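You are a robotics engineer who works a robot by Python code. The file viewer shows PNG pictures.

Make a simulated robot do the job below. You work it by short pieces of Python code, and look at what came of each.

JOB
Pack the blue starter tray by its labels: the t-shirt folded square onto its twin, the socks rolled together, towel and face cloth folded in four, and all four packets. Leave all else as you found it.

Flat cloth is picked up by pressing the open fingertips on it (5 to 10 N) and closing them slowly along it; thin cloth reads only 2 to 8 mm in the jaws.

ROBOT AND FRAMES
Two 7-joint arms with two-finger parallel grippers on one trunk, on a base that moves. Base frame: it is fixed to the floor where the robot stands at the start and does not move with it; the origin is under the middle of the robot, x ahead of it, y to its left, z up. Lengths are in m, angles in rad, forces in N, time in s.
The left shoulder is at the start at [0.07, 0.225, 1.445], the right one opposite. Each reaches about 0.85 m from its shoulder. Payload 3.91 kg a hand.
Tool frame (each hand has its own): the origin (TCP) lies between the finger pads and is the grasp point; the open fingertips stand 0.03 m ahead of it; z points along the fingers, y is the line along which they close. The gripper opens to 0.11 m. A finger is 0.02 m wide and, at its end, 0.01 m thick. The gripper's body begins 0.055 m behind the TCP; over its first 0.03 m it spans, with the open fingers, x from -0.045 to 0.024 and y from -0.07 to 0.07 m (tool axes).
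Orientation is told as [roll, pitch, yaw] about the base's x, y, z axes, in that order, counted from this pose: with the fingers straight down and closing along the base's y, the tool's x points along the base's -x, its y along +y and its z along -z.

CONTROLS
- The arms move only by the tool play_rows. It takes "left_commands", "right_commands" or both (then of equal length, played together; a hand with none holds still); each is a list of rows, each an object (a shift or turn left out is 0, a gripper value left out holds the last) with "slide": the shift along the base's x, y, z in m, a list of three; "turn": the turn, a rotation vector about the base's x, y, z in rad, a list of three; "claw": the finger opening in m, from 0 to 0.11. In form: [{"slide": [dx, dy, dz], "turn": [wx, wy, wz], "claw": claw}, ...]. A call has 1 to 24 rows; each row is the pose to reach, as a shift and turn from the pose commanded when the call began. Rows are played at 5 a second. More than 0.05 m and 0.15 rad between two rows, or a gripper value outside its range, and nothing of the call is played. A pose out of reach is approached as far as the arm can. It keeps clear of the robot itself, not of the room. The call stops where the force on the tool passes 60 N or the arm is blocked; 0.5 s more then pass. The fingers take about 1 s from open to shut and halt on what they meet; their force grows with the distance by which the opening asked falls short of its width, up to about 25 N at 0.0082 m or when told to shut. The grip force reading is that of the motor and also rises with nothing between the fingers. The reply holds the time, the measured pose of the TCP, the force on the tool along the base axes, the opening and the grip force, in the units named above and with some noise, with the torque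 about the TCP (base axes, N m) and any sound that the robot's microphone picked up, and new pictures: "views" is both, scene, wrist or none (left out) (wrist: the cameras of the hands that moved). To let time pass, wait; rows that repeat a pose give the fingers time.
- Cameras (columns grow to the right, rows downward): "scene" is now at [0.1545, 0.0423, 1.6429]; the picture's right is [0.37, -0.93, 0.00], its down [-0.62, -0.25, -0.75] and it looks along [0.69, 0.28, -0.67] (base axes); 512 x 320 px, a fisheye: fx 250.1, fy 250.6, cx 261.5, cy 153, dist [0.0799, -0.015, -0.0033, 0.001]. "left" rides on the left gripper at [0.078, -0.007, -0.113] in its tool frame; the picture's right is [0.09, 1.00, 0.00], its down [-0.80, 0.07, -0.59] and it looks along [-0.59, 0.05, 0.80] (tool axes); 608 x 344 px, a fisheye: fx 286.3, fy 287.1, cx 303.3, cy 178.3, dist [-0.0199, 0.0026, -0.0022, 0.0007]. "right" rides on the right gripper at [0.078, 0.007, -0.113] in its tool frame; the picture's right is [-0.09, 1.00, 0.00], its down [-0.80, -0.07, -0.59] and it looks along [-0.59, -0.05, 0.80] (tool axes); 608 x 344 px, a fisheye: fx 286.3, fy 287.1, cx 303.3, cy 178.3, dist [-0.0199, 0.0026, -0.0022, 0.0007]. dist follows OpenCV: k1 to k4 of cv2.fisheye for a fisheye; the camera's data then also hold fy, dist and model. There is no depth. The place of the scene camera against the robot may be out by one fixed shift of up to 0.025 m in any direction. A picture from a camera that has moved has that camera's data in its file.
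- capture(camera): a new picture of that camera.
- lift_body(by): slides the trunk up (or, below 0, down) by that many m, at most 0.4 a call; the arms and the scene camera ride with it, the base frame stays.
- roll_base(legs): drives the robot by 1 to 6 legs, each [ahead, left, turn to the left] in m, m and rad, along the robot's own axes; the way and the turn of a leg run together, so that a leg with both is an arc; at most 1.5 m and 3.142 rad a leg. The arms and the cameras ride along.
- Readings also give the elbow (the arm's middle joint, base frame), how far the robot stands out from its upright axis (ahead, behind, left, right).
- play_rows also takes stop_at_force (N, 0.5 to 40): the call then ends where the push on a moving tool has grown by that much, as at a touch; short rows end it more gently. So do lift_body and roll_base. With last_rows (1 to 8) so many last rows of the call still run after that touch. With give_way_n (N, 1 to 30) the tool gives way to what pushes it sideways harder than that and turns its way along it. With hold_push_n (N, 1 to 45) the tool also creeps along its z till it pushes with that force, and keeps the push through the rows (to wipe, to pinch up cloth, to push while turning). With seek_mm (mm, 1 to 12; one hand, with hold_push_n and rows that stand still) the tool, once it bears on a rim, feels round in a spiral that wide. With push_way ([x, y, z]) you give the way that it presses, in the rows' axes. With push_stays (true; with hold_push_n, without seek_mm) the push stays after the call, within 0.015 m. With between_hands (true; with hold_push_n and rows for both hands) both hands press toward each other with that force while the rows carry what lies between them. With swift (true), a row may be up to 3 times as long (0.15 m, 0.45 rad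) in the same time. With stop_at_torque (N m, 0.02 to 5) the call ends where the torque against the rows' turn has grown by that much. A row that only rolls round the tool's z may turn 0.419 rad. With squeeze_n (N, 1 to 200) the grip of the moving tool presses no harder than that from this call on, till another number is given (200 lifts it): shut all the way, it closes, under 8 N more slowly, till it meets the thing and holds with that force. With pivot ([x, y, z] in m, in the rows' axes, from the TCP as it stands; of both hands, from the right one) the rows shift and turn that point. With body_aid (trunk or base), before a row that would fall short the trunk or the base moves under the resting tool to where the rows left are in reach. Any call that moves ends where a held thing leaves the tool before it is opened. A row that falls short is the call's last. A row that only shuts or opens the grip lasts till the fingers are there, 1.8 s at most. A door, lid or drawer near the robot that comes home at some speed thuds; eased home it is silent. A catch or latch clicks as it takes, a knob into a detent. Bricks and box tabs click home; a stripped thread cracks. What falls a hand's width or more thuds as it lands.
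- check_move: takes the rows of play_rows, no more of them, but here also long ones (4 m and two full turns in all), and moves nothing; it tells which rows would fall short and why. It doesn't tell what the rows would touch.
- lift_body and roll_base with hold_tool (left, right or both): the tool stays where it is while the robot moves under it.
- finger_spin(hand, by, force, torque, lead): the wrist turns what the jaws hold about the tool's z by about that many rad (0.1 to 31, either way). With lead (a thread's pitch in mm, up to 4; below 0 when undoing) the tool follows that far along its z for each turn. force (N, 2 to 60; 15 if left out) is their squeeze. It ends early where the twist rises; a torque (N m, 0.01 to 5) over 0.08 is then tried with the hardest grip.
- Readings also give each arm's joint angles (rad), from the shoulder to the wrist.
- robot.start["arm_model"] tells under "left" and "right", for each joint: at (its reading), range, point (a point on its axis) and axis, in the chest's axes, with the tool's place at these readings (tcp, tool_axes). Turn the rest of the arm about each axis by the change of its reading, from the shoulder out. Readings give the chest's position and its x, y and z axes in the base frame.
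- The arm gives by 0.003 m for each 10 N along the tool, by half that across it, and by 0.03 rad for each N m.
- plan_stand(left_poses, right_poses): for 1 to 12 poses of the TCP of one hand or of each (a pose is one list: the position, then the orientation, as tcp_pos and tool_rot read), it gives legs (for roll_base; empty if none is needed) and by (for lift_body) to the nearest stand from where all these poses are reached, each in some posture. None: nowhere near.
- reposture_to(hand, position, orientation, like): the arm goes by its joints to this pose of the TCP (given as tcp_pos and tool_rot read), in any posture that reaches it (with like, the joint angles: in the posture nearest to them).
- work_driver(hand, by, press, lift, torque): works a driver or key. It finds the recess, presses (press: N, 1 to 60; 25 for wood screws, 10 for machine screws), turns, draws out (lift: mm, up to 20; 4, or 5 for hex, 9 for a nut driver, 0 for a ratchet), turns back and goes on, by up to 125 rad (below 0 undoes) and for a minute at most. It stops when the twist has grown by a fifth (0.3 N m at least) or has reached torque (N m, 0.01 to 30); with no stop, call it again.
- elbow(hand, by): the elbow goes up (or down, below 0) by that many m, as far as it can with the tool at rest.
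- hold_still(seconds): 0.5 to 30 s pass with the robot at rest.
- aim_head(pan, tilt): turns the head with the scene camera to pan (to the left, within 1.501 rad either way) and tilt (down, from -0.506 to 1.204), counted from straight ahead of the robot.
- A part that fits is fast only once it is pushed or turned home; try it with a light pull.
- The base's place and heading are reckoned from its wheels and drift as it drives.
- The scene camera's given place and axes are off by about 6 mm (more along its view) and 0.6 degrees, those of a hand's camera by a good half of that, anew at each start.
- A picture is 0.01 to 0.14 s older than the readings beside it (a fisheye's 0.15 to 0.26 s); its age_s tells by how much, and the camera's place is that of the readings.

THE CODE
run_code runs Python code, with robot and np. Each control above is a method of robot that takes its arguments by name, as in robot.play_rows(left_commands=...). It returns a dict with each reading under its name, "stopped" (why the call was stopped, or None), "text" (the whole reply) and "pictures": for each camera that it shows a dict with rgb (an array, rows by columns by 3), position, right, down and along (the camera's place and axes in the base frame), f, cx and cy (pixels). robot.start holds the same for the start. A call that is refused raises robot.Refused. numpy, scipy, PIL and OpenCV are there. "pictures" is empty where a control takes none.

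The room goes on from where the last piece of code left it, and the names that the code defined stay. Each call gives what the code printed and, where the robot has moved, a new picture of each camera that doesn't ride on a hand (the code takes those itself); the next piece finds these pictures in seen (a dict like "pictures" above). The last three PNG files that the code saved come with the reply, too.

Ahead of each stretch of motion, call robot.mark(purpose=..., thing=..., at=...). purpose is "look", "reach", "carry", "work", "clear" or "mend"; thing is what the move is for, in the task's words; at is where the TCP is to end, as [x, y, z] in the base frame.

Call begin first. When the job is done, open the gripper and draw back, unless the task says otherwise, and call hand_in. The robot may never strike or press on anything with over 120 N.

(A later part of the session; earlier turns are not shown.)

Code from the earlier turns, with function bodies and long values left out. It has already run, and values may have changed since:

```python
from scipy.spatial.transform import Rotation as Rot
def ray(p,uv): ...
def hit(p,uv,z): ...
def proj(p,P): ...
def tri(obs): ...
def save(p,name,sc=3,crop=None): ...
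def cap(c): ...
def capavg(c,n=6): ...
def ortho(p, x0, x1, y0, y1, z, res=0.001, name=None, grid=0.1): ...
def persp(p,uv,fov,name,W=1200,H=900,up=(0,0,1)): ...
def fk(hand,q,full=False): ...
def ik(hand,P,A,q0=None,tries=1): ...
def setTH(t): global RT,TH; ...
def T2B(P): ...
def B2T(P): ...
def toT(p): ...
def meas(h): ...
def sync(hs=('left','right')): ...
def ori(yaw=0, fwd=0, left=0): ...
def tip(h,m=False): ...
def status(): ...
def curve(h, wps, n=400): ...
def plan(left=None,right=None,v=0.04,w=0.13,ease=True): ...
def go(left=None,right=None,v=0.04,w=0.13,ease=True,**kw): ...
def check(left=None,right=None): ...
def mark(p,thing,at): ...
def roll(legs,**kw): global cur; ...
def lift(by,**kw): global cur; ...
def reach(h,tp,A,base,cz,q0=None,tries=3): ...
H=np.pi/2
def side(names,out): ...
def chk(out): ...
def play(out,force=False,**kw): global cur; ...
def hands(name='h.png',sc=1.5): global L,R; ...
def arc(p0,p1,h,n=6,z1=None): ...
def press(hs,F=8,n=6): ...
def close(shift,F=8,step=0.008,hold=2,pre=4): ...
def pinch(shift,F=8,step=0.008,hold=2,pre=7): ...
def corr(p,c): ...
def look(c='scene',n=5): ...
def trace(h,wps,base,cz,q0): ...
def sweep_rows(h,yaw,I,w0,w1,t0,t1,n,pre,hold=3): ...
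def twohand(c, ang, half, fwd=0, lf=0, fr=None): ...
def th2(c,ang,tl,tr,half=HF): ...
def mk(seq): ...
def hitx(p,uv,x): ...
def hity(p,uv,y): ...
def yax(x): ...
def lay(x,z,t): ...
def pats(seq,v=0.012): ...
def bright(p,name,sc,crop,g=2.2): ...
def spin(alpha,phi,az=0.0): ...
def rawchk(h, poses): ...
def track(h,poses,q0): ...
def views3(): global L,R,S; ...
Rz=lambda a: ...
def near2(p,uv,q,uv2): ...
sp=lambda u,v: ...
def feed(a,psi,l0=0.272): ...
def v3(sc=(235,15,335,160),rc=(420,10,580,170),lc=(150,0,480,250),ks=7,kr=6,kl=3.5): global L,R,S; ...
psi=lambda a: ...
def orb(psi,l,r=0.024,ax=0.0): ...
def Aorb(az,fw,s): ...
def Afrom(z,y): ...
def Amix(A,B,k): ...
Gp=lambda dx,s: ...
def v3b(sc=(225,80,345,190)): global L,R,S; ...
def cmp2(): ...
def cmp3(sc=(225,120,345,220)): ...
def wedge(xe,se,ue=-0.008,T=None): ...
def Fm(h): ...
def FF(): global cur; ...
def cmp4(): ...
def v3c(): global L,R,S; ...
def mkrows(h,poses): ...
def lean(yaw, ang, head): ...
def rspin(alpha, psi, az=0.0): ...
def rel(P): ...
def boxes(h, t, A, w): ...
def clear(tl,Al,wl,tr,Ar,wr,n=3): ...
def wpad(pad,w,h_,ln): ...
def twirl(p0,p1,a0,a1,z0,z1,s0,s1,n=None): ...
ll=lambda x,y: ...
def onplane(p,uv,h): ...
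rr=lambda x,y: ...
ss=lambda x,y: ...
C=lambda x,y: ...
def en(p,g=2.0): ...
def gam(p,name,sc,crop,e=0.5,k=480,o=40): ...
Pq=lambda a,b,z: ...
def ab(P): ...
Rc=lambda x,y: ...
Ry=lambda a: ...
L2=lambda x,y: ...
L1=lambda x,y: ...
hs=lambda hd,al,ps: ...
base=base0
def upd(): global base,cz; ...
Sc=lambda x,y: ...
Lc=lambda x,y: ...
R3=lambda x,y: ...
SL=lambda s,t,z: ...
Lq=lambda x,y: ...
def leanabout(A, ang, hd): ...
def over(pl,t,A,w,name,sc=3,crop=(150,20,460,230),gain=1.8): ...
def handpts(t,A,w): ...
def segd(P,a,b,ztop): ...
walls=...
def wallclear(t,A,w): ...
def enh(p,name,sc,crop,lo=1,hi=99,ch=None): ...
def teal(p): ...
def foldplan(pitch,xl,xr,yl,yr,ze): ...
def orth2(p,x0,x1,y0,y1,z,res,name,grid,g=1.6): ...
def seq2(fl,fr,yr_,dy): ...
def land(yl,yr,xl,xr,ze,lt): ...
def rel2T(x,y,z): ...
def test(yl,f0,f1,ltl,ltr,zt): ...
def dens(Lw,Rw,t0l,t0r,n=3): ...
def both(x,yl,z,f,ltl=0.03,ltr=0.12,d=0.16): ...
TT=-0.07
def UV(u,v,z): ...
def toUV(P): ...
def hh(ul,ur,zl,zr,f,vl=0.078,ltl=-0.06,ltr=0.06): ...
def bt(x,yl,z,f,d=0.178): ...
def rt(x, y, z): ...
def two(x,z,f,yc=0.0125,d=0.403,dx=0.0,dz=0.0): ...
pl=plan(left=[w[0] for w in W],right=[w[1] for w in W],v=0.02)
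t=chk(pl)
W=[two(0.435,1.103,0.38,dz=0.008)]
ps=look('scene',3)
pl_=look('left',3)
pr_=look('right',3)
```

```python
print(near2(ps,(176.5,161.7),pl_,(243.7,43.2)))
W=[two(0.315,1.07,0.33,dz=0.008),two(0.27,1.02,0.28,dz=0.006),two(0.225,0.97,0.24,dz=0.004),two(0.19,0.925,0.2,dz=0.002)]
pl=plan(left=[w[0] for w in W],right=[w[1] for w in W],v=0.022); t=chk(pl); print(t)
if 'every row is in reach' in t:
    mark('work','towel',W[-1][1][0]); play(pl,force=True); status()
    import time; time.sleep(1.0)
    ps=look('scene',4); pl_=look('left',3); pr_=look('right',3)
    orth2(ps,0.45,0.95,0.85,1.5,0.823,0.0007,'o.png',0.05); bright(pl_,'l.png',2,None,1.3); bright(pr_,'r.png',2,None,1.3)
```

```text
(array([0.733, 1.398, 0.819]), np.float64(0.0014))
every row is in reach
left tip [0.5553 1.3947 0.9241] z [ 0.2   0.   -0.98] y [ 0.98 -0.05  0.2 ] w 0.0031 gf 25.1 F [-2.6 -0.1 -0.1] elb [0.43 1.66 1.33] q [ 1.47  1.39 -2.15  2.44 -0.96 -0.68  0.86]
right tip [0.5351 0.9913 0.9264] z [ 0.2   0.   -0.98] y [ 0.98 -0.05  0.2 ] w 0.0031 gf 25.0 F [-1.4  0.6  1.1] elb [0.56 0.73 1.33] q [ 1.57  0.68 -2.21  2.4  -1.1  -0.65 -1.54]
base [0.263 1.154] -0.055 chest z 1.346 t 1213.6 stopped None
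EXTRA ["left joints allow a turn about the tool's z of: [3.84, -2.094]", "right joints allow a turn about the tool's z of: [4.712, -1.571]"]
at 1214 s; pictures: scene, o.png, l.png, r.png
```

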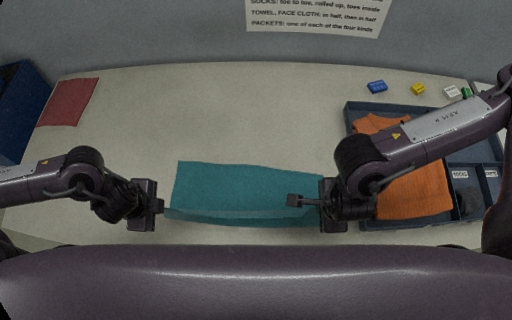

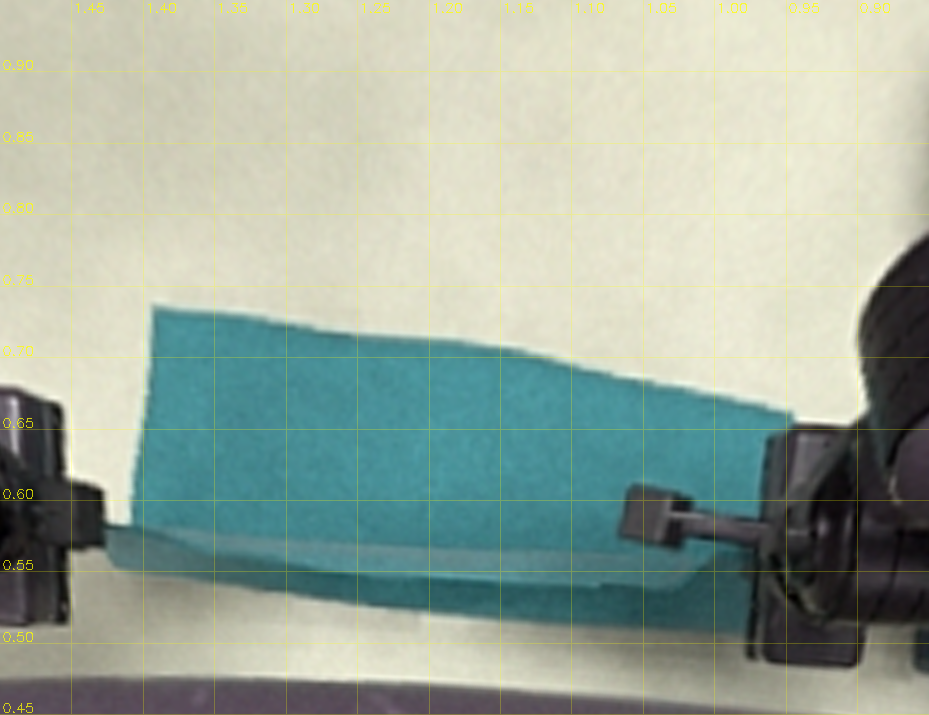

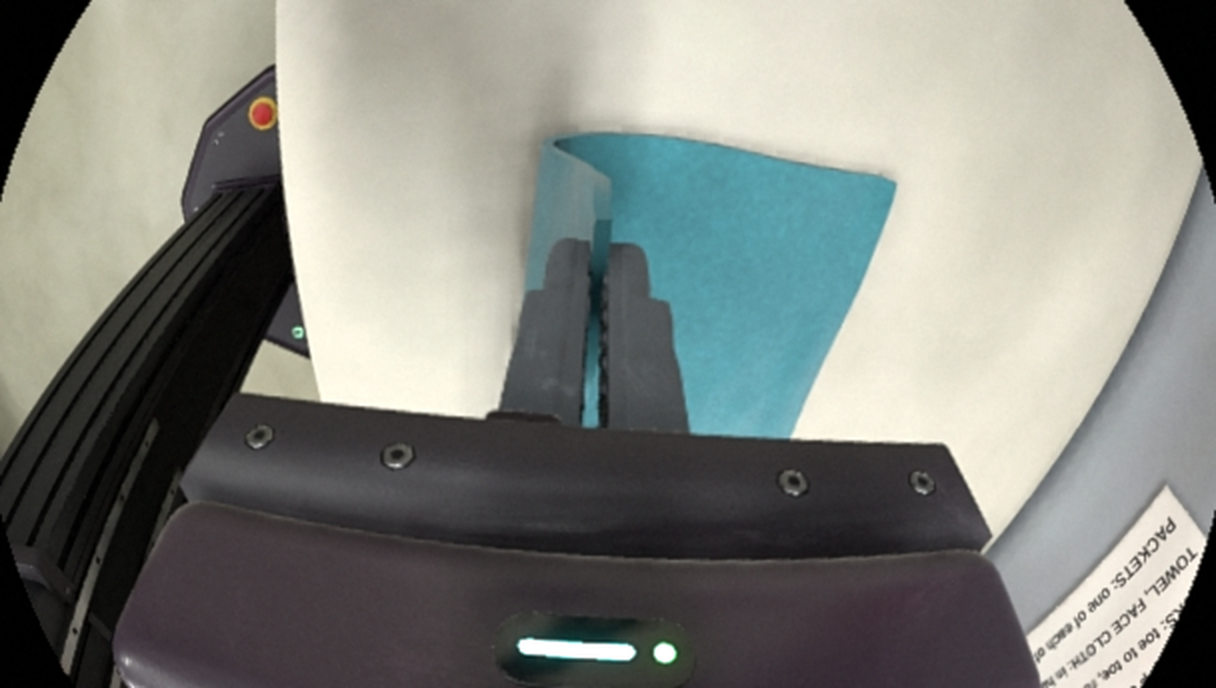

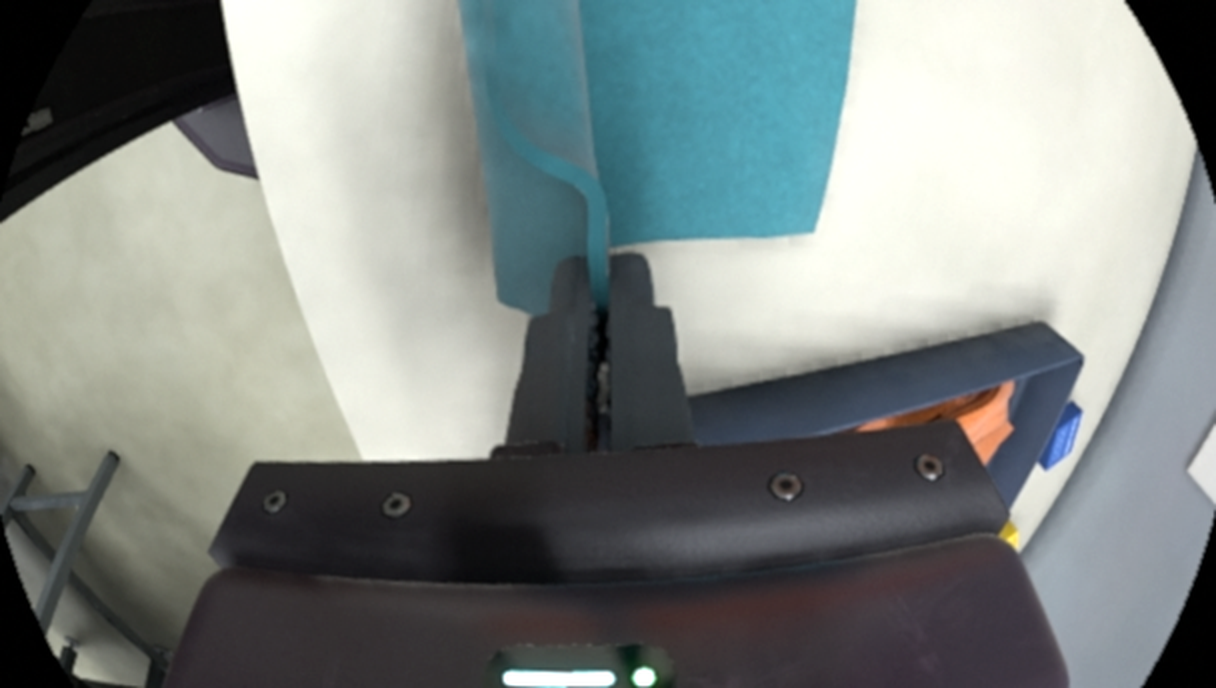

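```python
print('D',hit(pl_,(447.5,91.5),0.823),'C',hit(pr_,(407.5,116),0.823), hit(pr_,(307,123),0.823), hit(pl_,(310,66),0.823))
Dp=np.array([0.737,1.394,0]); Cp=np.array([0.664,0.944,0]); e=(Dp-Cp)/np.linalg.norm(Dp-Cp); nn=np.array([e[1],-e[0],0]); YF=3*H+np.arctan2(nn[1],nn[0])
def fw(sl,sr,z,f,yw=YF,el=0.022,er=0.03):
    a=Rot.from_rotvec([0,0,yw-3*H]).as_matrix()@ori(3*H,f,0)
    return (Dp-el*e+sl*nn+[0,0,z],a,None),(Cp+er*e+sr*nn+[0,0,z],a,None)
W=[fw(-0.135,-0.108,0.925,-0.03,YF+0.06,0.025,0.028),fw(-0.095,-0.078,0.906,-0.28,YF+0.02,0.024,0.029),fw(-0.065,-0.054,0.878,-0.47),fw(-0.048,-0.04,0.855,-0.55)]
print([round(np.linalg.norm(w[0][0]-w[1][0]),3) for w in W],[np.round(w[0][0],3) for w in W],[np.round(w[1][0],3) for w in W])
pl=plan(left=[w[0] for w in W],right=[w[1] for w in W],v=0.02,w=0.1); t=chk(pl); print(t)
if 'every row is in reach' in t:
    mark('work','towel',W[-1][1][0]); play(pl,force=True); status()
    time.sleep(0.5)
    ps=look('scene',4); pl_=look('left',3); pr_=look('right',3)
    orth2(ps,0.45,0.95,0.85,1.5,0.826,0.0007,'o.png',0.05); enh(pl_,'l.png',2,None); enh(pr_,'r.png',2,None)
```

```text
D [[0.739  1.3932 0.823 ]] C [[0.6634 0.9382 0.823 ]] [[0.5543 0.9521 0.823 ]] [[0.5824 1.4126 0.823 ]]
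[np.float64(0.404), np.float64(0.403), np.float64(0.404), np.float64(0.404)] [array([0.6  , 1.391, 0.925]), array([0.639, 1.386, 0.906]), array([0.669, 1.383, 0.878]), array([0.686, 1.38 , 0.855])] [array([0.562, 0.989, 0.925]), array([0.592, 0.985, 0.906]), array([0.616, 0.982, 0.878]), array([0.629, 0.98 , 0.855])]
every row is in reach
left tip [0.6896 1.3792 0.8539] z [-0.52  0.09 -0.85] y [ 0.84 -0.14 -0.53] w 0.0031 gf 25.1 F [ 0.1 -0.1 -1.7] elb [0.63 1.46 1.28] q [ 1.39  0.39 -2.19  1.04 -1.36  0.48  0.51]
right tip [0.6315 0.9802 0.8527] z [-0.52  0.08 -0.85] y [ 0.84 -0.14 -0.52] w 0.0031 gf 25.2 F [-2.2  1.   0.9] elb [0.6  0.82 1.29] q [ 1.41  0.36 -2.17  1.29 -1.18  0.5  -2.13]
base [0.263 1.154] -0.055 chest z 1.3468 t 1217.3 stopped None
EXTRA ["left joints allow a turn about the tool's z of: [3.665, -2.443]", "right joints allow a turn about the tool's z of: [5.236, -1.047]"]
at 1217 s; pictures: scene, o.png, l.png, r.png
```

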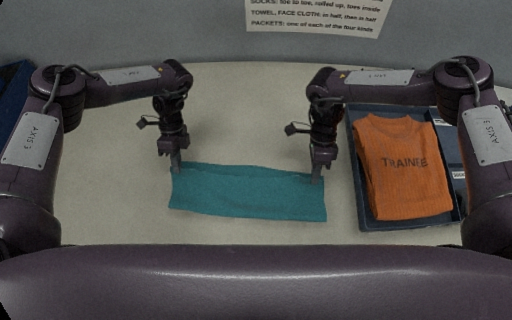

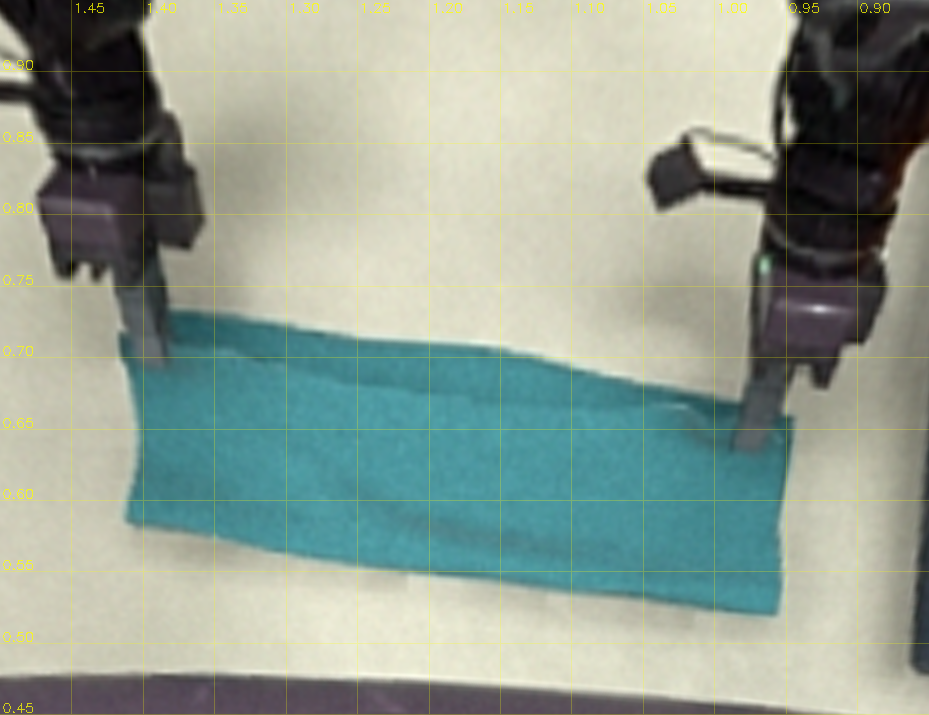

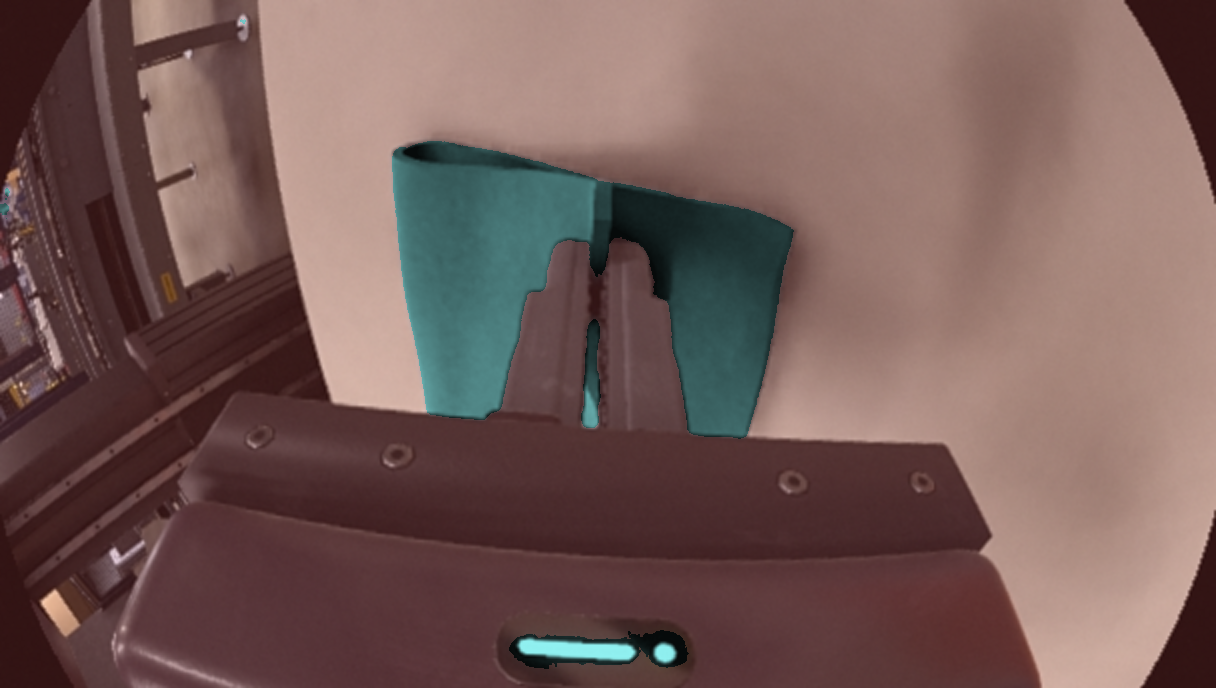

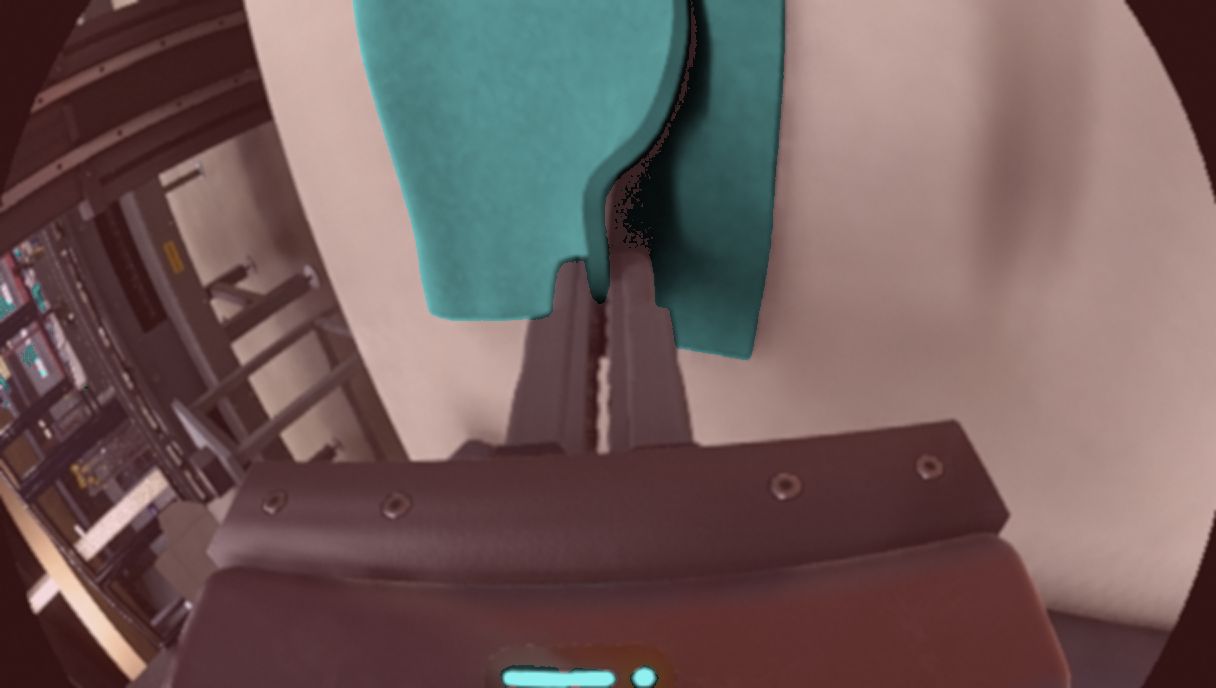

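```python
W=[fw(-0.026,-0.026,0.846,-0.58,YF,0.028,0.023)]
go(left=[w[0] for w in W],right=[w[1] for w in W],v=0.012,w=0.1); status()
time.sleep(0.5)
ps=look('scene',6); pl_=look('left',3); pr_=look('right',3)
enh(ps,'s.png',6,(155,145,340,235)); enh(pl_,'l.png',3,(150,40,460,230)); enh(pr_,'r.png',3,(150,0,460,230))
```

```text
left tip [0.7085 1.3706 0.8457] z [-0.54  0.09 -0.84] y [ 0.83 -0.13 -0.55] w 0.0031 gf 24.8 F [-1.6 -1.1  0.3] elb [0.64 1.41 1.27] q [ 1.37  0.24 -2.33  0.84 -1.35  0.65  0.45]
right tip [0.6437 0.9713 0.8443] z [-0.54  0.09 -0.84] y [ 0.83 -0.13 -0.55] w 0.0031 gf 24.7 F [-2.3  0.2  0. ] elb [0.6  0.83 1.28] q [ 1.4   0.31 -2.21  1.16 -1.2   0.58 -2.21]
base [0.263 1.154] -0.055 chest z 1.3451 t 1219.2 stopped None
EXTRA ["left joints allow a turn about the tool's z of: [3.491, -2.618]", "right joints allow a turn about the tool's z of: [5.236, -1.047]"]
at 1219 s; pictures: scene, s.png, l.png, r.png
```

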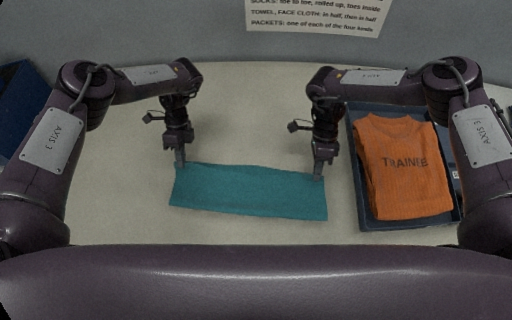

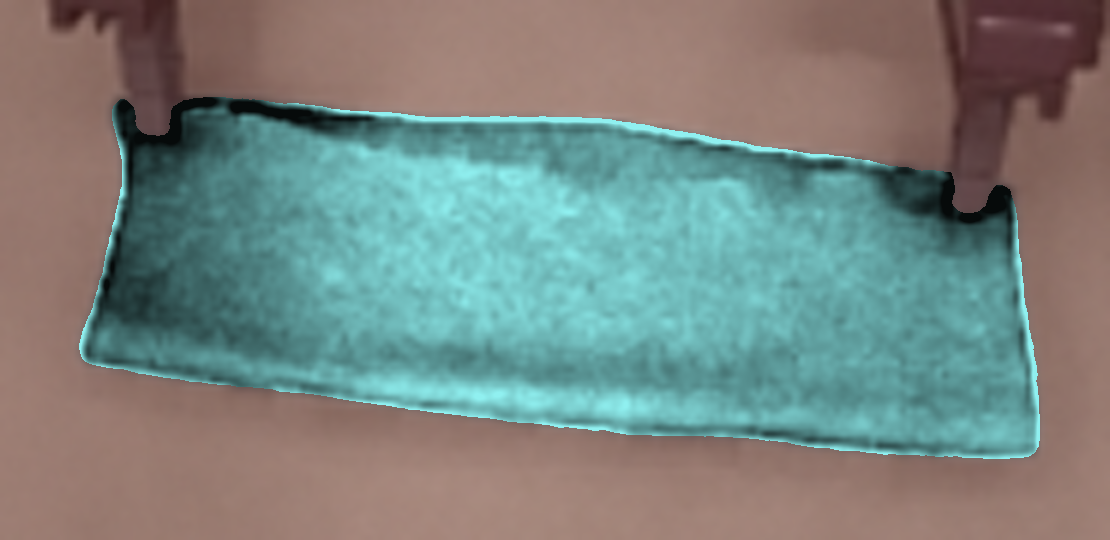

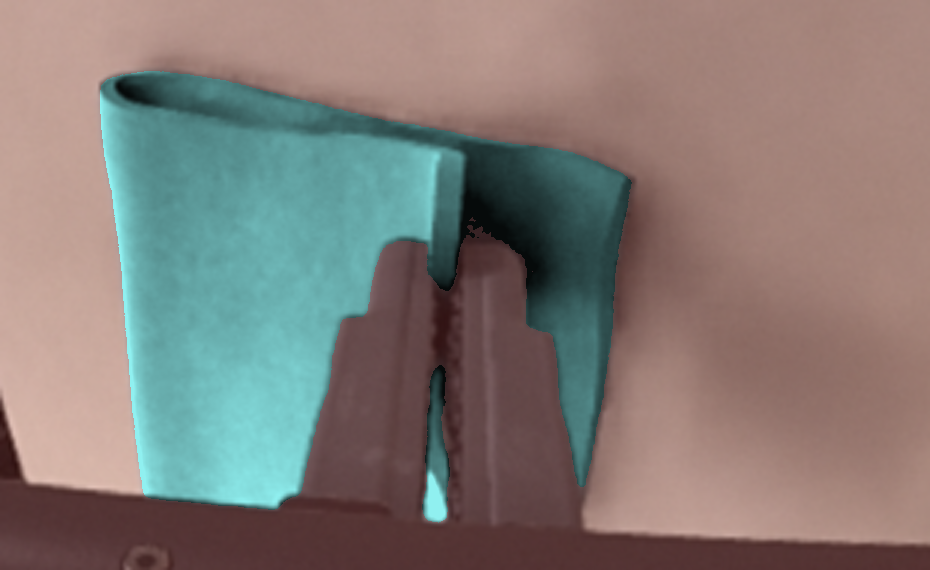

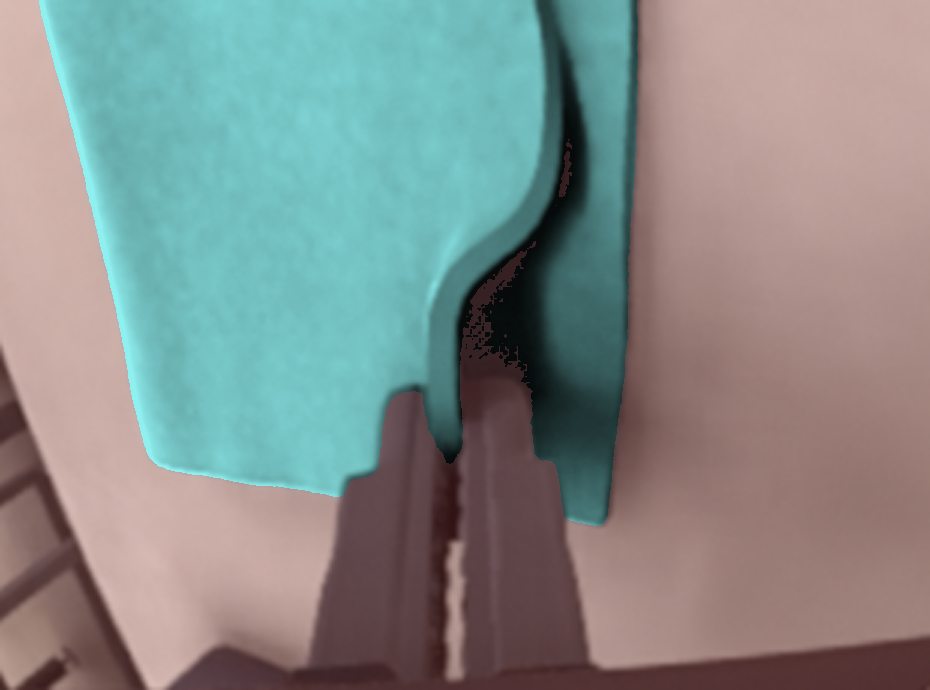

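```python
w1=fw(-0.018,-0.017,0.845,-0.58,YF,0.028,0.023); w2=fw(-0.012,-0.011,0.849,-0.58,YF,0.028,0.023); w3=fw(0.03,0.03,0.885,-0.5,YF,0.028,0.023)
mark('work','towel',w1[1][0])
go(left=[w1[0],(w2[0][0],None,0.028)],right=[w1[1],(w2[1][0],None,0.028)],v=0.012,w=0.1)
L=[(w3[0][0],w3[0][1],0.034),((0.74,1.43,0.95),ori(3*H-0.15,-0.2,0),0.04),((0.70,1.48,0.99),ori(3*H-0.15,0.1,0),0.04)]
R=[(w3[1][0],w3[1][1],0.034),((0.68,1.03,0.95),ori(3*H-0.75,-0.2,0),0.06),((0.63,1.15,0.93),ori(np.pi-0.16,0,0),0.08)]
pl=plan(left=L,right=R,w=0.14); t=chk(pl); print(t)
if 'every row is in reach' in t:
    mark('reach','towel',R[-1][0]); play(pl,force=True); status()
    ps=look('scene',6); pr_=look('right',3)
    enh(ps,'s.png',6,(155,135,340,235)); enh(pr_,'r.png',2,None); orth2(ps,0.45,0.95,0.85,1.5,0.826,0.0007,'o.png',0.05)
```

```text
every row is in reach
left tip [0.7017 1.4816 0.9886] z [ 0.09 -0.   -1.  ] y [ 0.98 -0.15  0.09] w 0.0402 gf 0.0 F [-1.7  1.  -1. ] elb [0.46 1.65 1.37] q [ 1.95  1.3  -2.22  2.   -1.2  -0.09  0.56]
right tip [0.6317 1.1512 0.9287] z [ 0. -0. -1.] y [-0.15 -0.99  0.  ] w 0.08 gf 0.0 F [-2.4 -0.4  0.3] elb [0.62 0.88 1.31] q [ 1.48  0.16 -1.88  1.74 -1.27 -0.14  0.11]
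base [0.263 1.154] -0.055 chest z 1.3431 t 1224.5 stopped None
EXTRA ["left joints allow a turn about the tool's z of: [3.491, -2.443]", "right joints allow a turn about the tool's z of: [2.967, -3.491]"]
at 1225 s; pictures: scene, s.png, r.png, o.png
```

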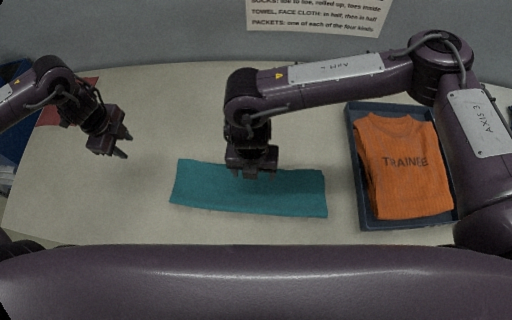

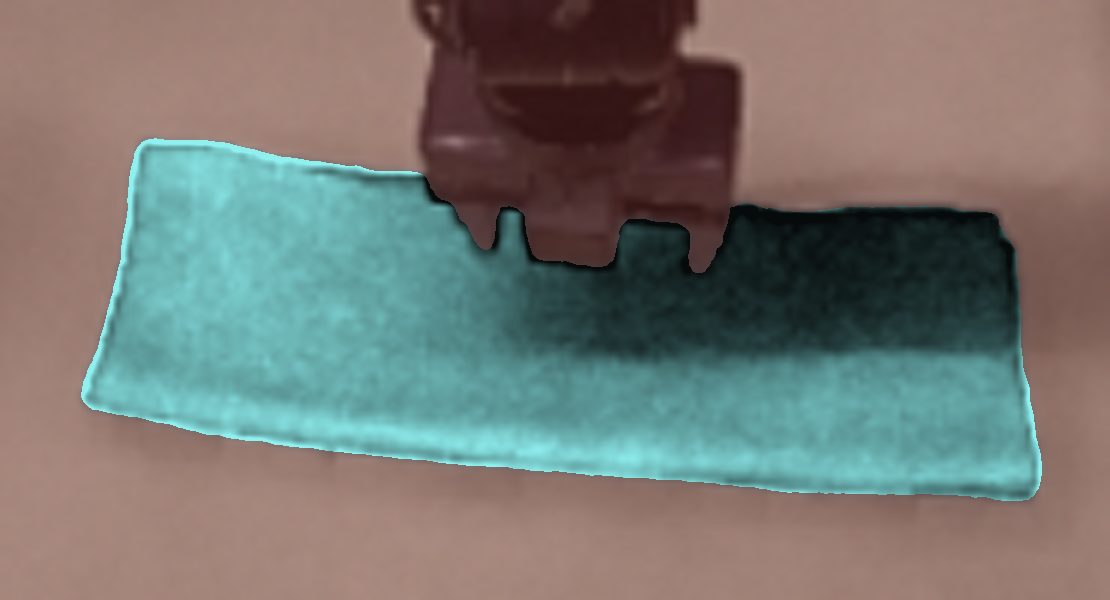

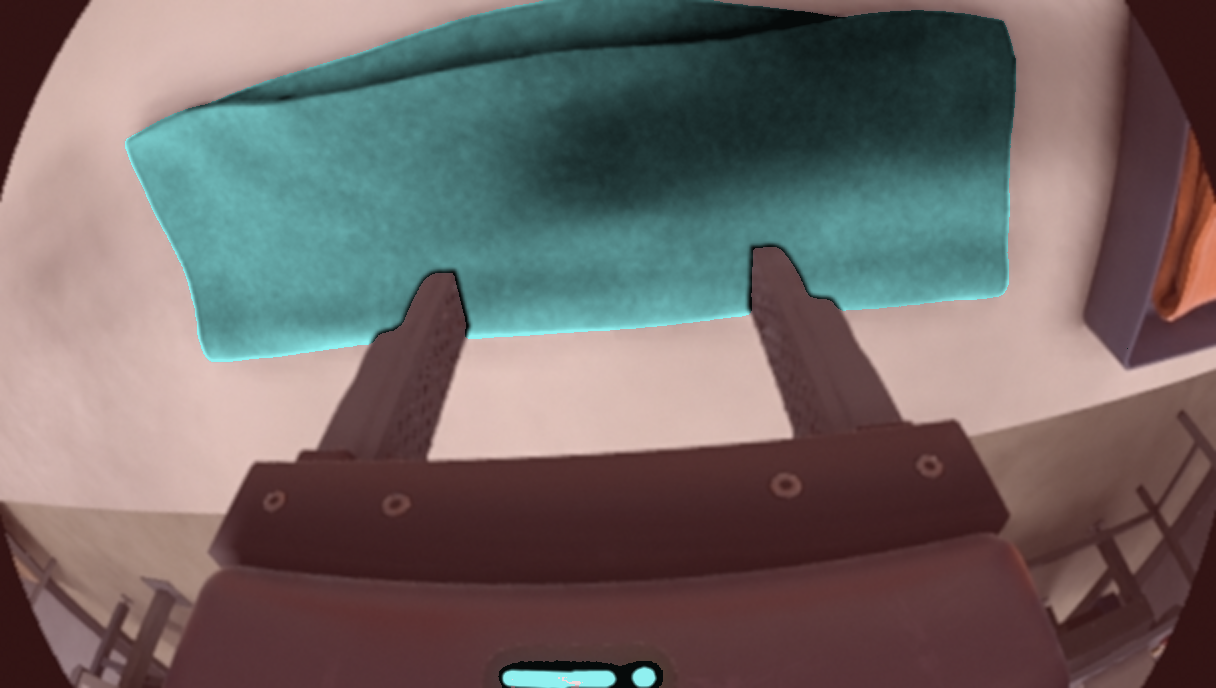

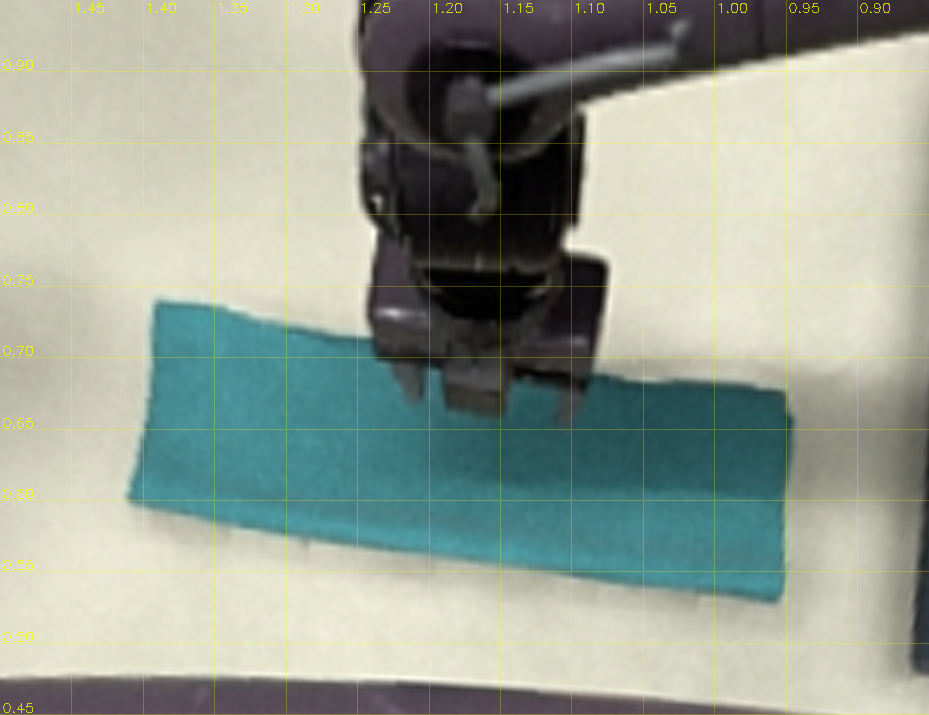

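```python
P=np.array([hit(pr_,uv,z)[0] for uv,z in [((63,71.5),0.828),((103.5,179),0.832),((502.5,11),0.828),((507.5,30),0.824),((502.5,147.5),0.832),((300,23.5),0.828),((300,165),0.832),((85,120),0.828),((504,90),0.828)]]); print(np.round(P,3))
Q=np.array([hit(ps,(155+u/6-0.4,135+v/6-0.4),z)[0] for (u,v),z in [((140,140),0.828),((84,405),0.832),((998,213),0.828),((1014,245),0.824),((1036,497),0.832),((120,270),0.828),((1022,350),0.828)]]); print(np.round(Q,3))
```

```text
[[0.74  1.398 0.828]
 [0.597 1.421 0.832]
 [0.679 0.945 0.828]
 [0.659 0.936 0.824]
 [0.524 0.939 0.832]
 [0.687 1.14  0.828]
 [0.553 1.174 0.832]
 [0.675 1.399 0.828]
 [0.594 0.943 0.828]]
[[0.74  1.391 0.828]
 [0.596 1.408 0.832]
 [0.674 0.951 0.828]
 [0.658 0.944 0.824]
 [0.527 0.956 0.832]
 [0.668 1.396 0.828]
 [0.601 0.95  0.828]]
at 1225 s; pictures: none, as the robot has not moved
```

```python
AM=ori(np.pi-0.135,0,0)
mark('reach','towel',(0.63,1.169,0.83))
go(right=[((0.63,1.167,0.87),AM,0.078),((0.63,1.169,0.835),AM,0.078)],v=0.03)
mark('work','towel',(0.63,1.169,0.826))
pinch({'right':np.zeros(3)},F=7,step=0.006,pre=6); sync(); status()
ps=look('scene',4); pr_=look('right',3); pl_=look('left',3)
enh(ps,'s.png',6,(155,135,340,235)); enh(pr_,'r.png',2,None); enh(pl_,'l.png',2,None)
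```

```text
left tip [0.7013 1.4813 0.9891] z [ 0.09 -0.   -1.  ] y [ 0.98 -0.15  0.09] w 0.0402 gf 0.0 F [-1.7  1.8 -0.5] elb [0.46 1.65 1.37] q [ 1.95  1.29 -2.22  2.   -1.2  -0.09  0.56]
right tip [0.6326 1.169  0.8263] z [-0. -0. -1.] y [-0.13 -0.99  0.  ] w 0.0082 gf 23.8 F [-2.4 -1.7  6.8] elb [0.61 0.91 1.25] q [ 1.29  0.04 -2.01  1.46 -1.09 -0.23 -0.06]
base [0.263 1.154] -0.055 chest z 1.3431 t 1233.7 stopped None
EXTRA ["right joints allow a turn about the tool's z of: [3.316, -3.316]"]
at 1235 s; pictures: scene, s.png, r.png, l.png
```

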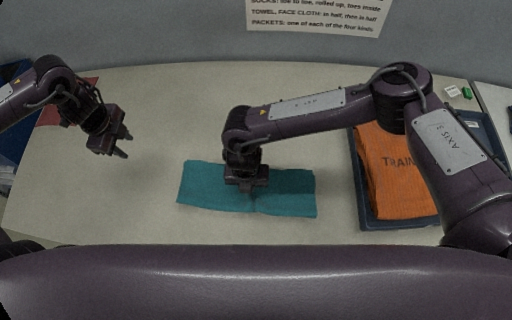

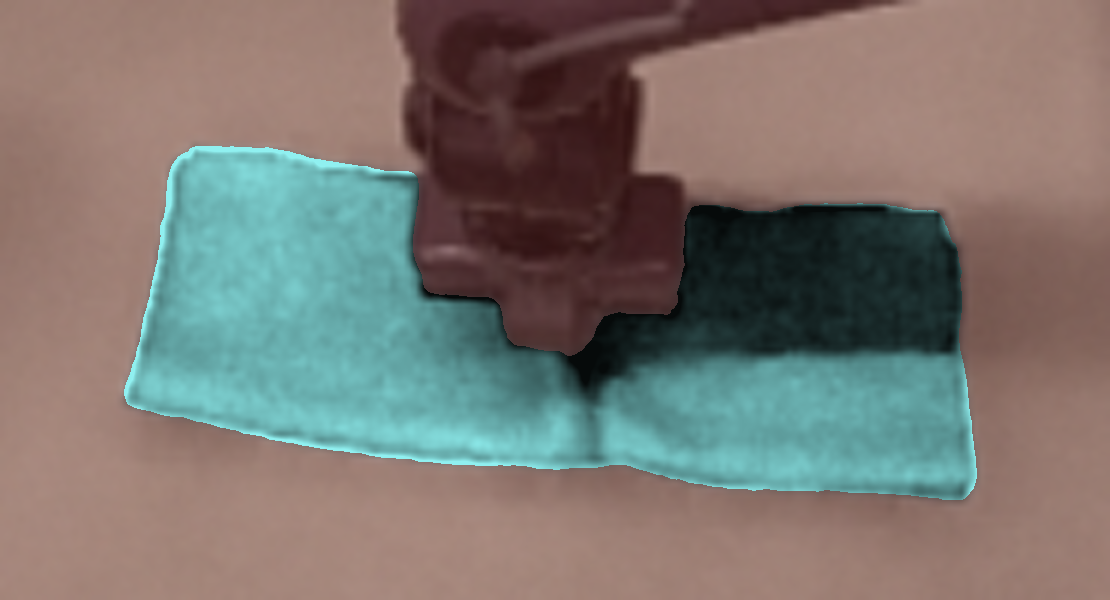

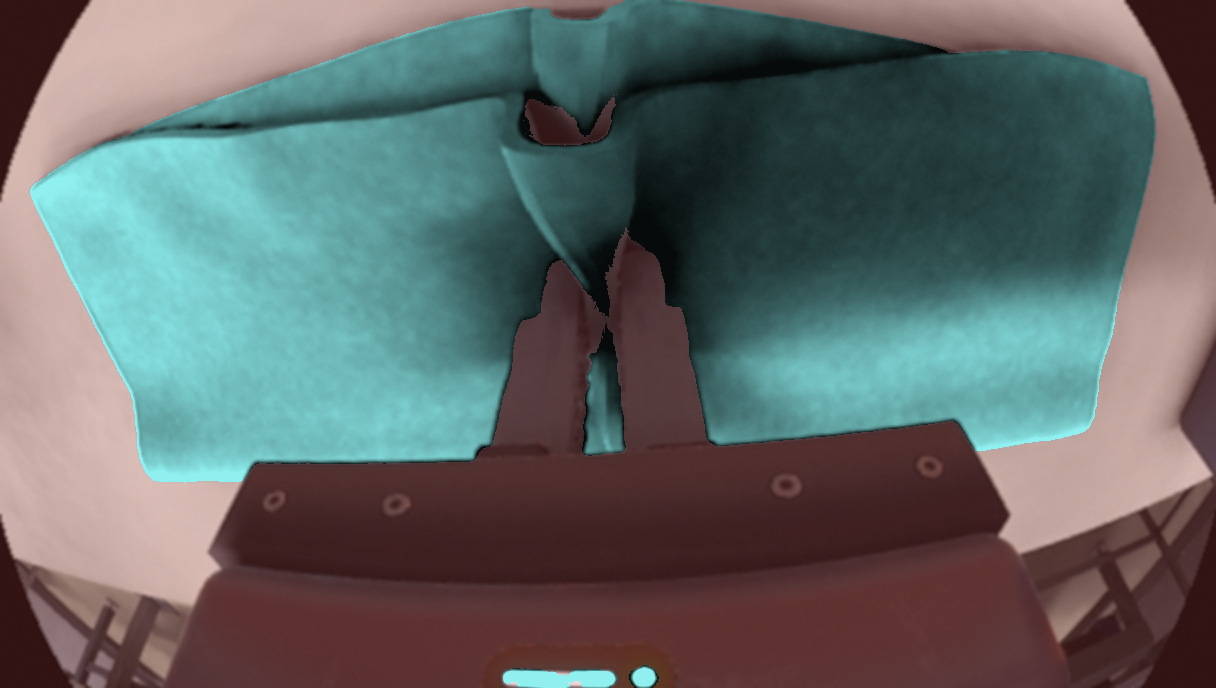

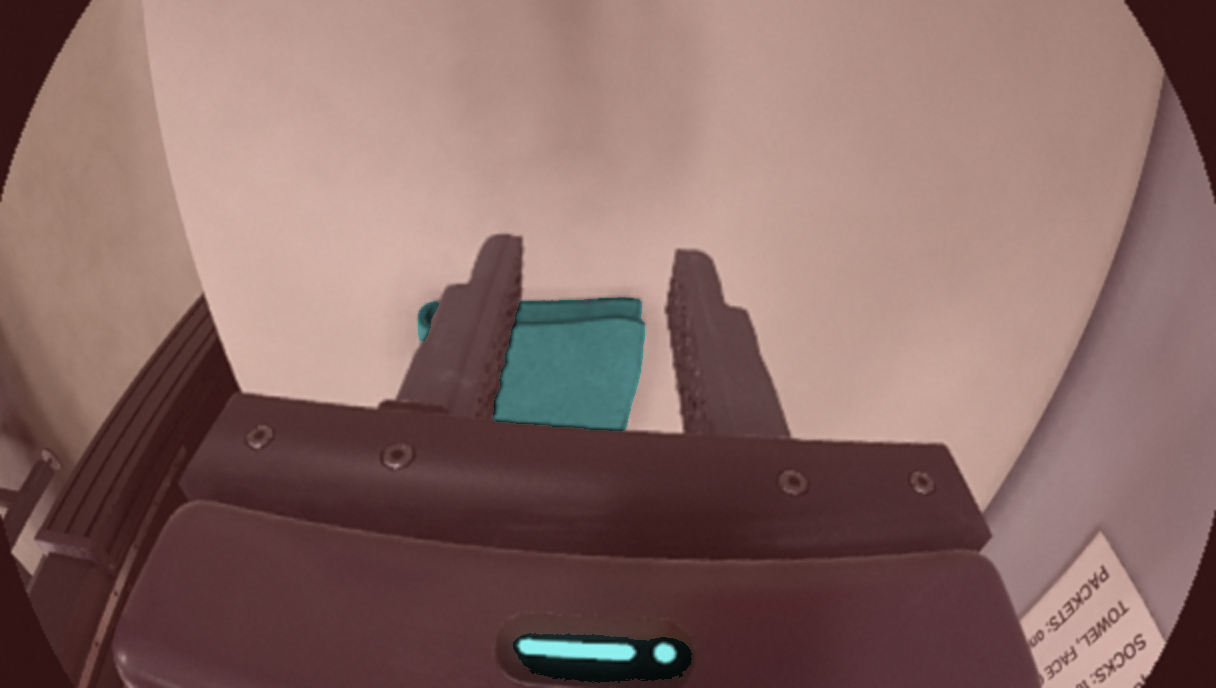

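```python
mark('work','towel',(0.632,1.169,0.9))
go(right=[((0.632,1.169,0.9),AM,None)],v=0.02); status()
ps=look('scene',3); pr_=look('right',3); pl_=look('left',3)
enh(ps,'s.png',6,(155,125,340,225)); bright(pr_,'r.png',2,None,1.6); enh(pl_,'l.png',2,None)
```

```text
left tip [0.7015 1.4814 0.9889] z [ 0.09 -0.   -1.  ] y [ 0.98 -0.15  0.09] w 0.0402 gf 0.2 F [-2.9  0.4  0.1] elb [0.46 1.65 1.37] q [ 1.95  1.3  -2.22  2.   -1.2  -0.09  0.56]
right tip [0.631  1.1692 0.8972] z [-0.  0. -1.] y [-0.14 -0.99  0.  ] w 0.0082 gf 23.1 F [-1.9 -0.2 -1.2] elb [0.62 0.9  1.29] q [ 1.41  0.09 -1.9   1.64 -1.23 -0.18  0.05]
base [0.263 1.154] -0.055 chest z 1.3431 t 1236.7 stopped None
EXTRA ["right joints allow a turn about the tool's z of: [2.967, -3.491]"]
at 1237 s; pictures: scene, s.png, r.png, l.png
```

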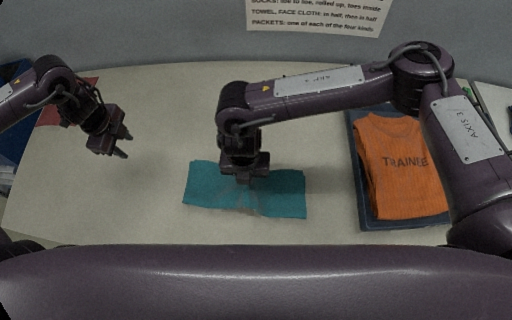

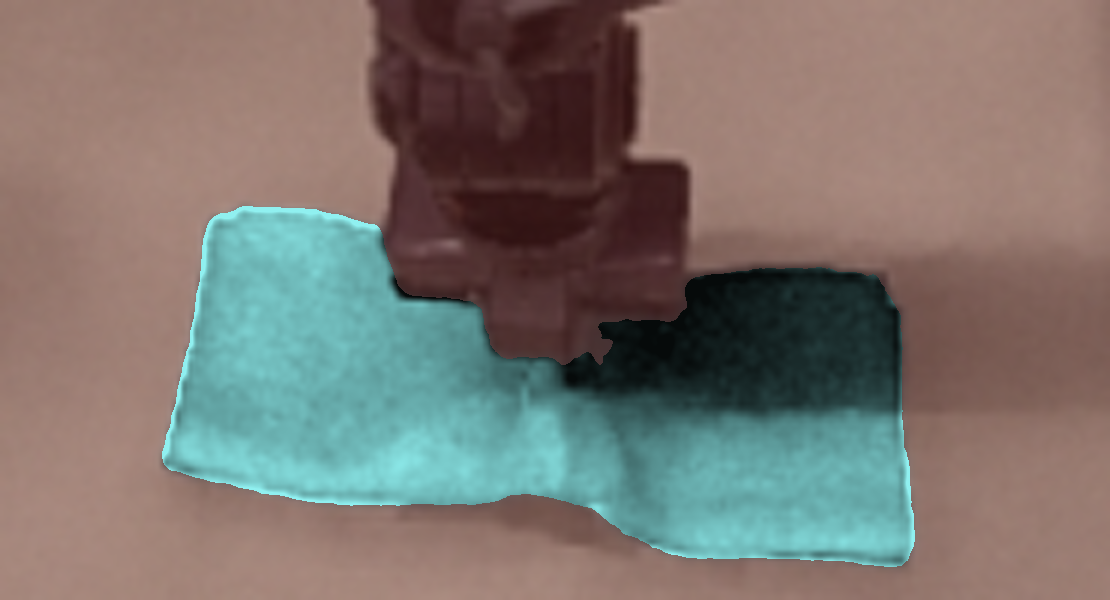

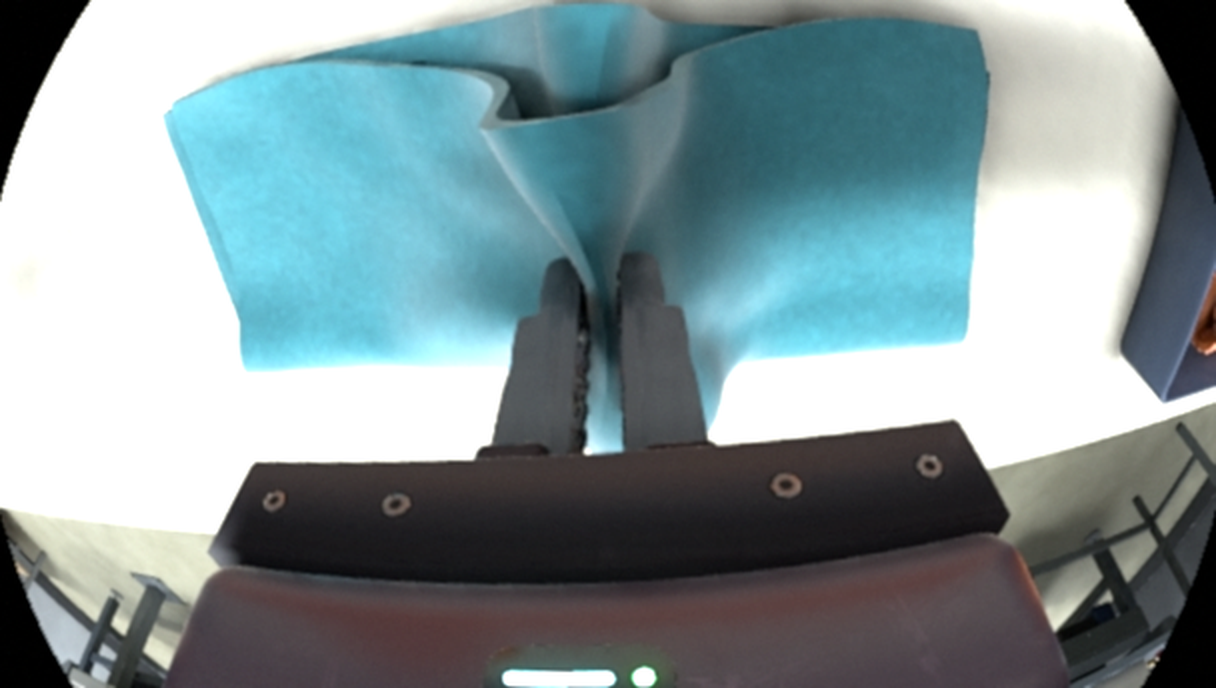

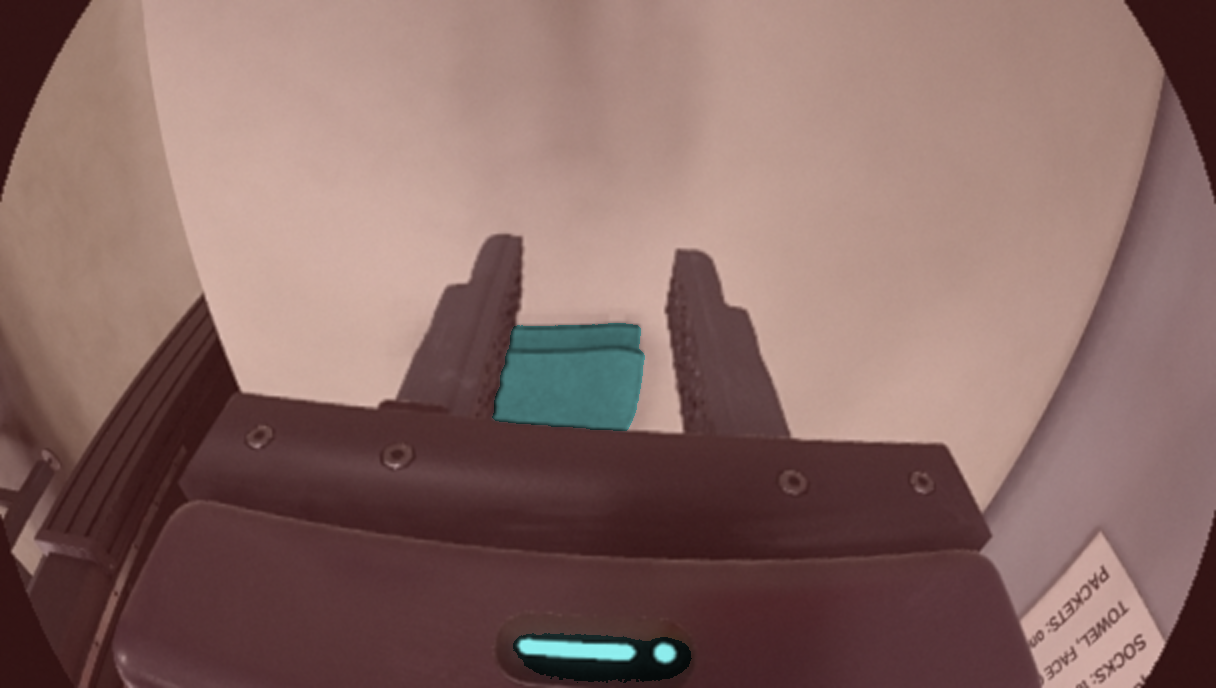

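```python
print(walls)
B1=np.array([0.305,0.57,-0.056])
def virt(P,b=B1,dz=0.1):
    d=np.array(P)[:2]-b[:2]; c,s=np.cos(b[2]),np.sin(b[2]); r=np.array([c*d[0]+s*d[1],-s*d[0]+c*d[1]])
    c,s=np.cos(base[2]),np.sin(base[2]); return np.array([base[0]+c*r[0]-s*r[1],base[1]+s*r[0]+c*r[1],P[2]-dz])
Y=np.pi+TT
path=[(-0.0,1.135,0.0),(-0.215,1.135,0.0),(-0.215,1.075,0),(-0.11,1.04,-0.05),(-0.06,0.99,-0.12),(0,0.935,-0.22),(0.04,0.89,-0.3),(0.08,0.852,-0.35)]
for k in (2,8):
    pl=plan(right=[((0.64,1.16,1.0),AM,None)]+[(virt(UV(0,v,z)),ori(Y,0,l),None) for v,z,l in path[:k]]); print(chk(pl))
```

```text
{'near': ((0.457, 0.2), (0.487, 0.85), 0.876), 'shirt': ((0.47, 0.511), (0.885, 0.492), 0.872), 'mid': ((0.664, 0.5), (0.651, 0.2), 0.872), 'sp': ((0.462, 0.338), (0.657, 0.329), 0.872)}
every row is in reach
right hand would fall short: row 24 (row 24: joint 3 at its end (1 is at the shoulder); short by 0.019 m and 0.017 rad; another posture of the arm reaches the last pose; with body_aid the robot looks for a place from which the rows are in reach)
at 1237 s; pictures: scene
```

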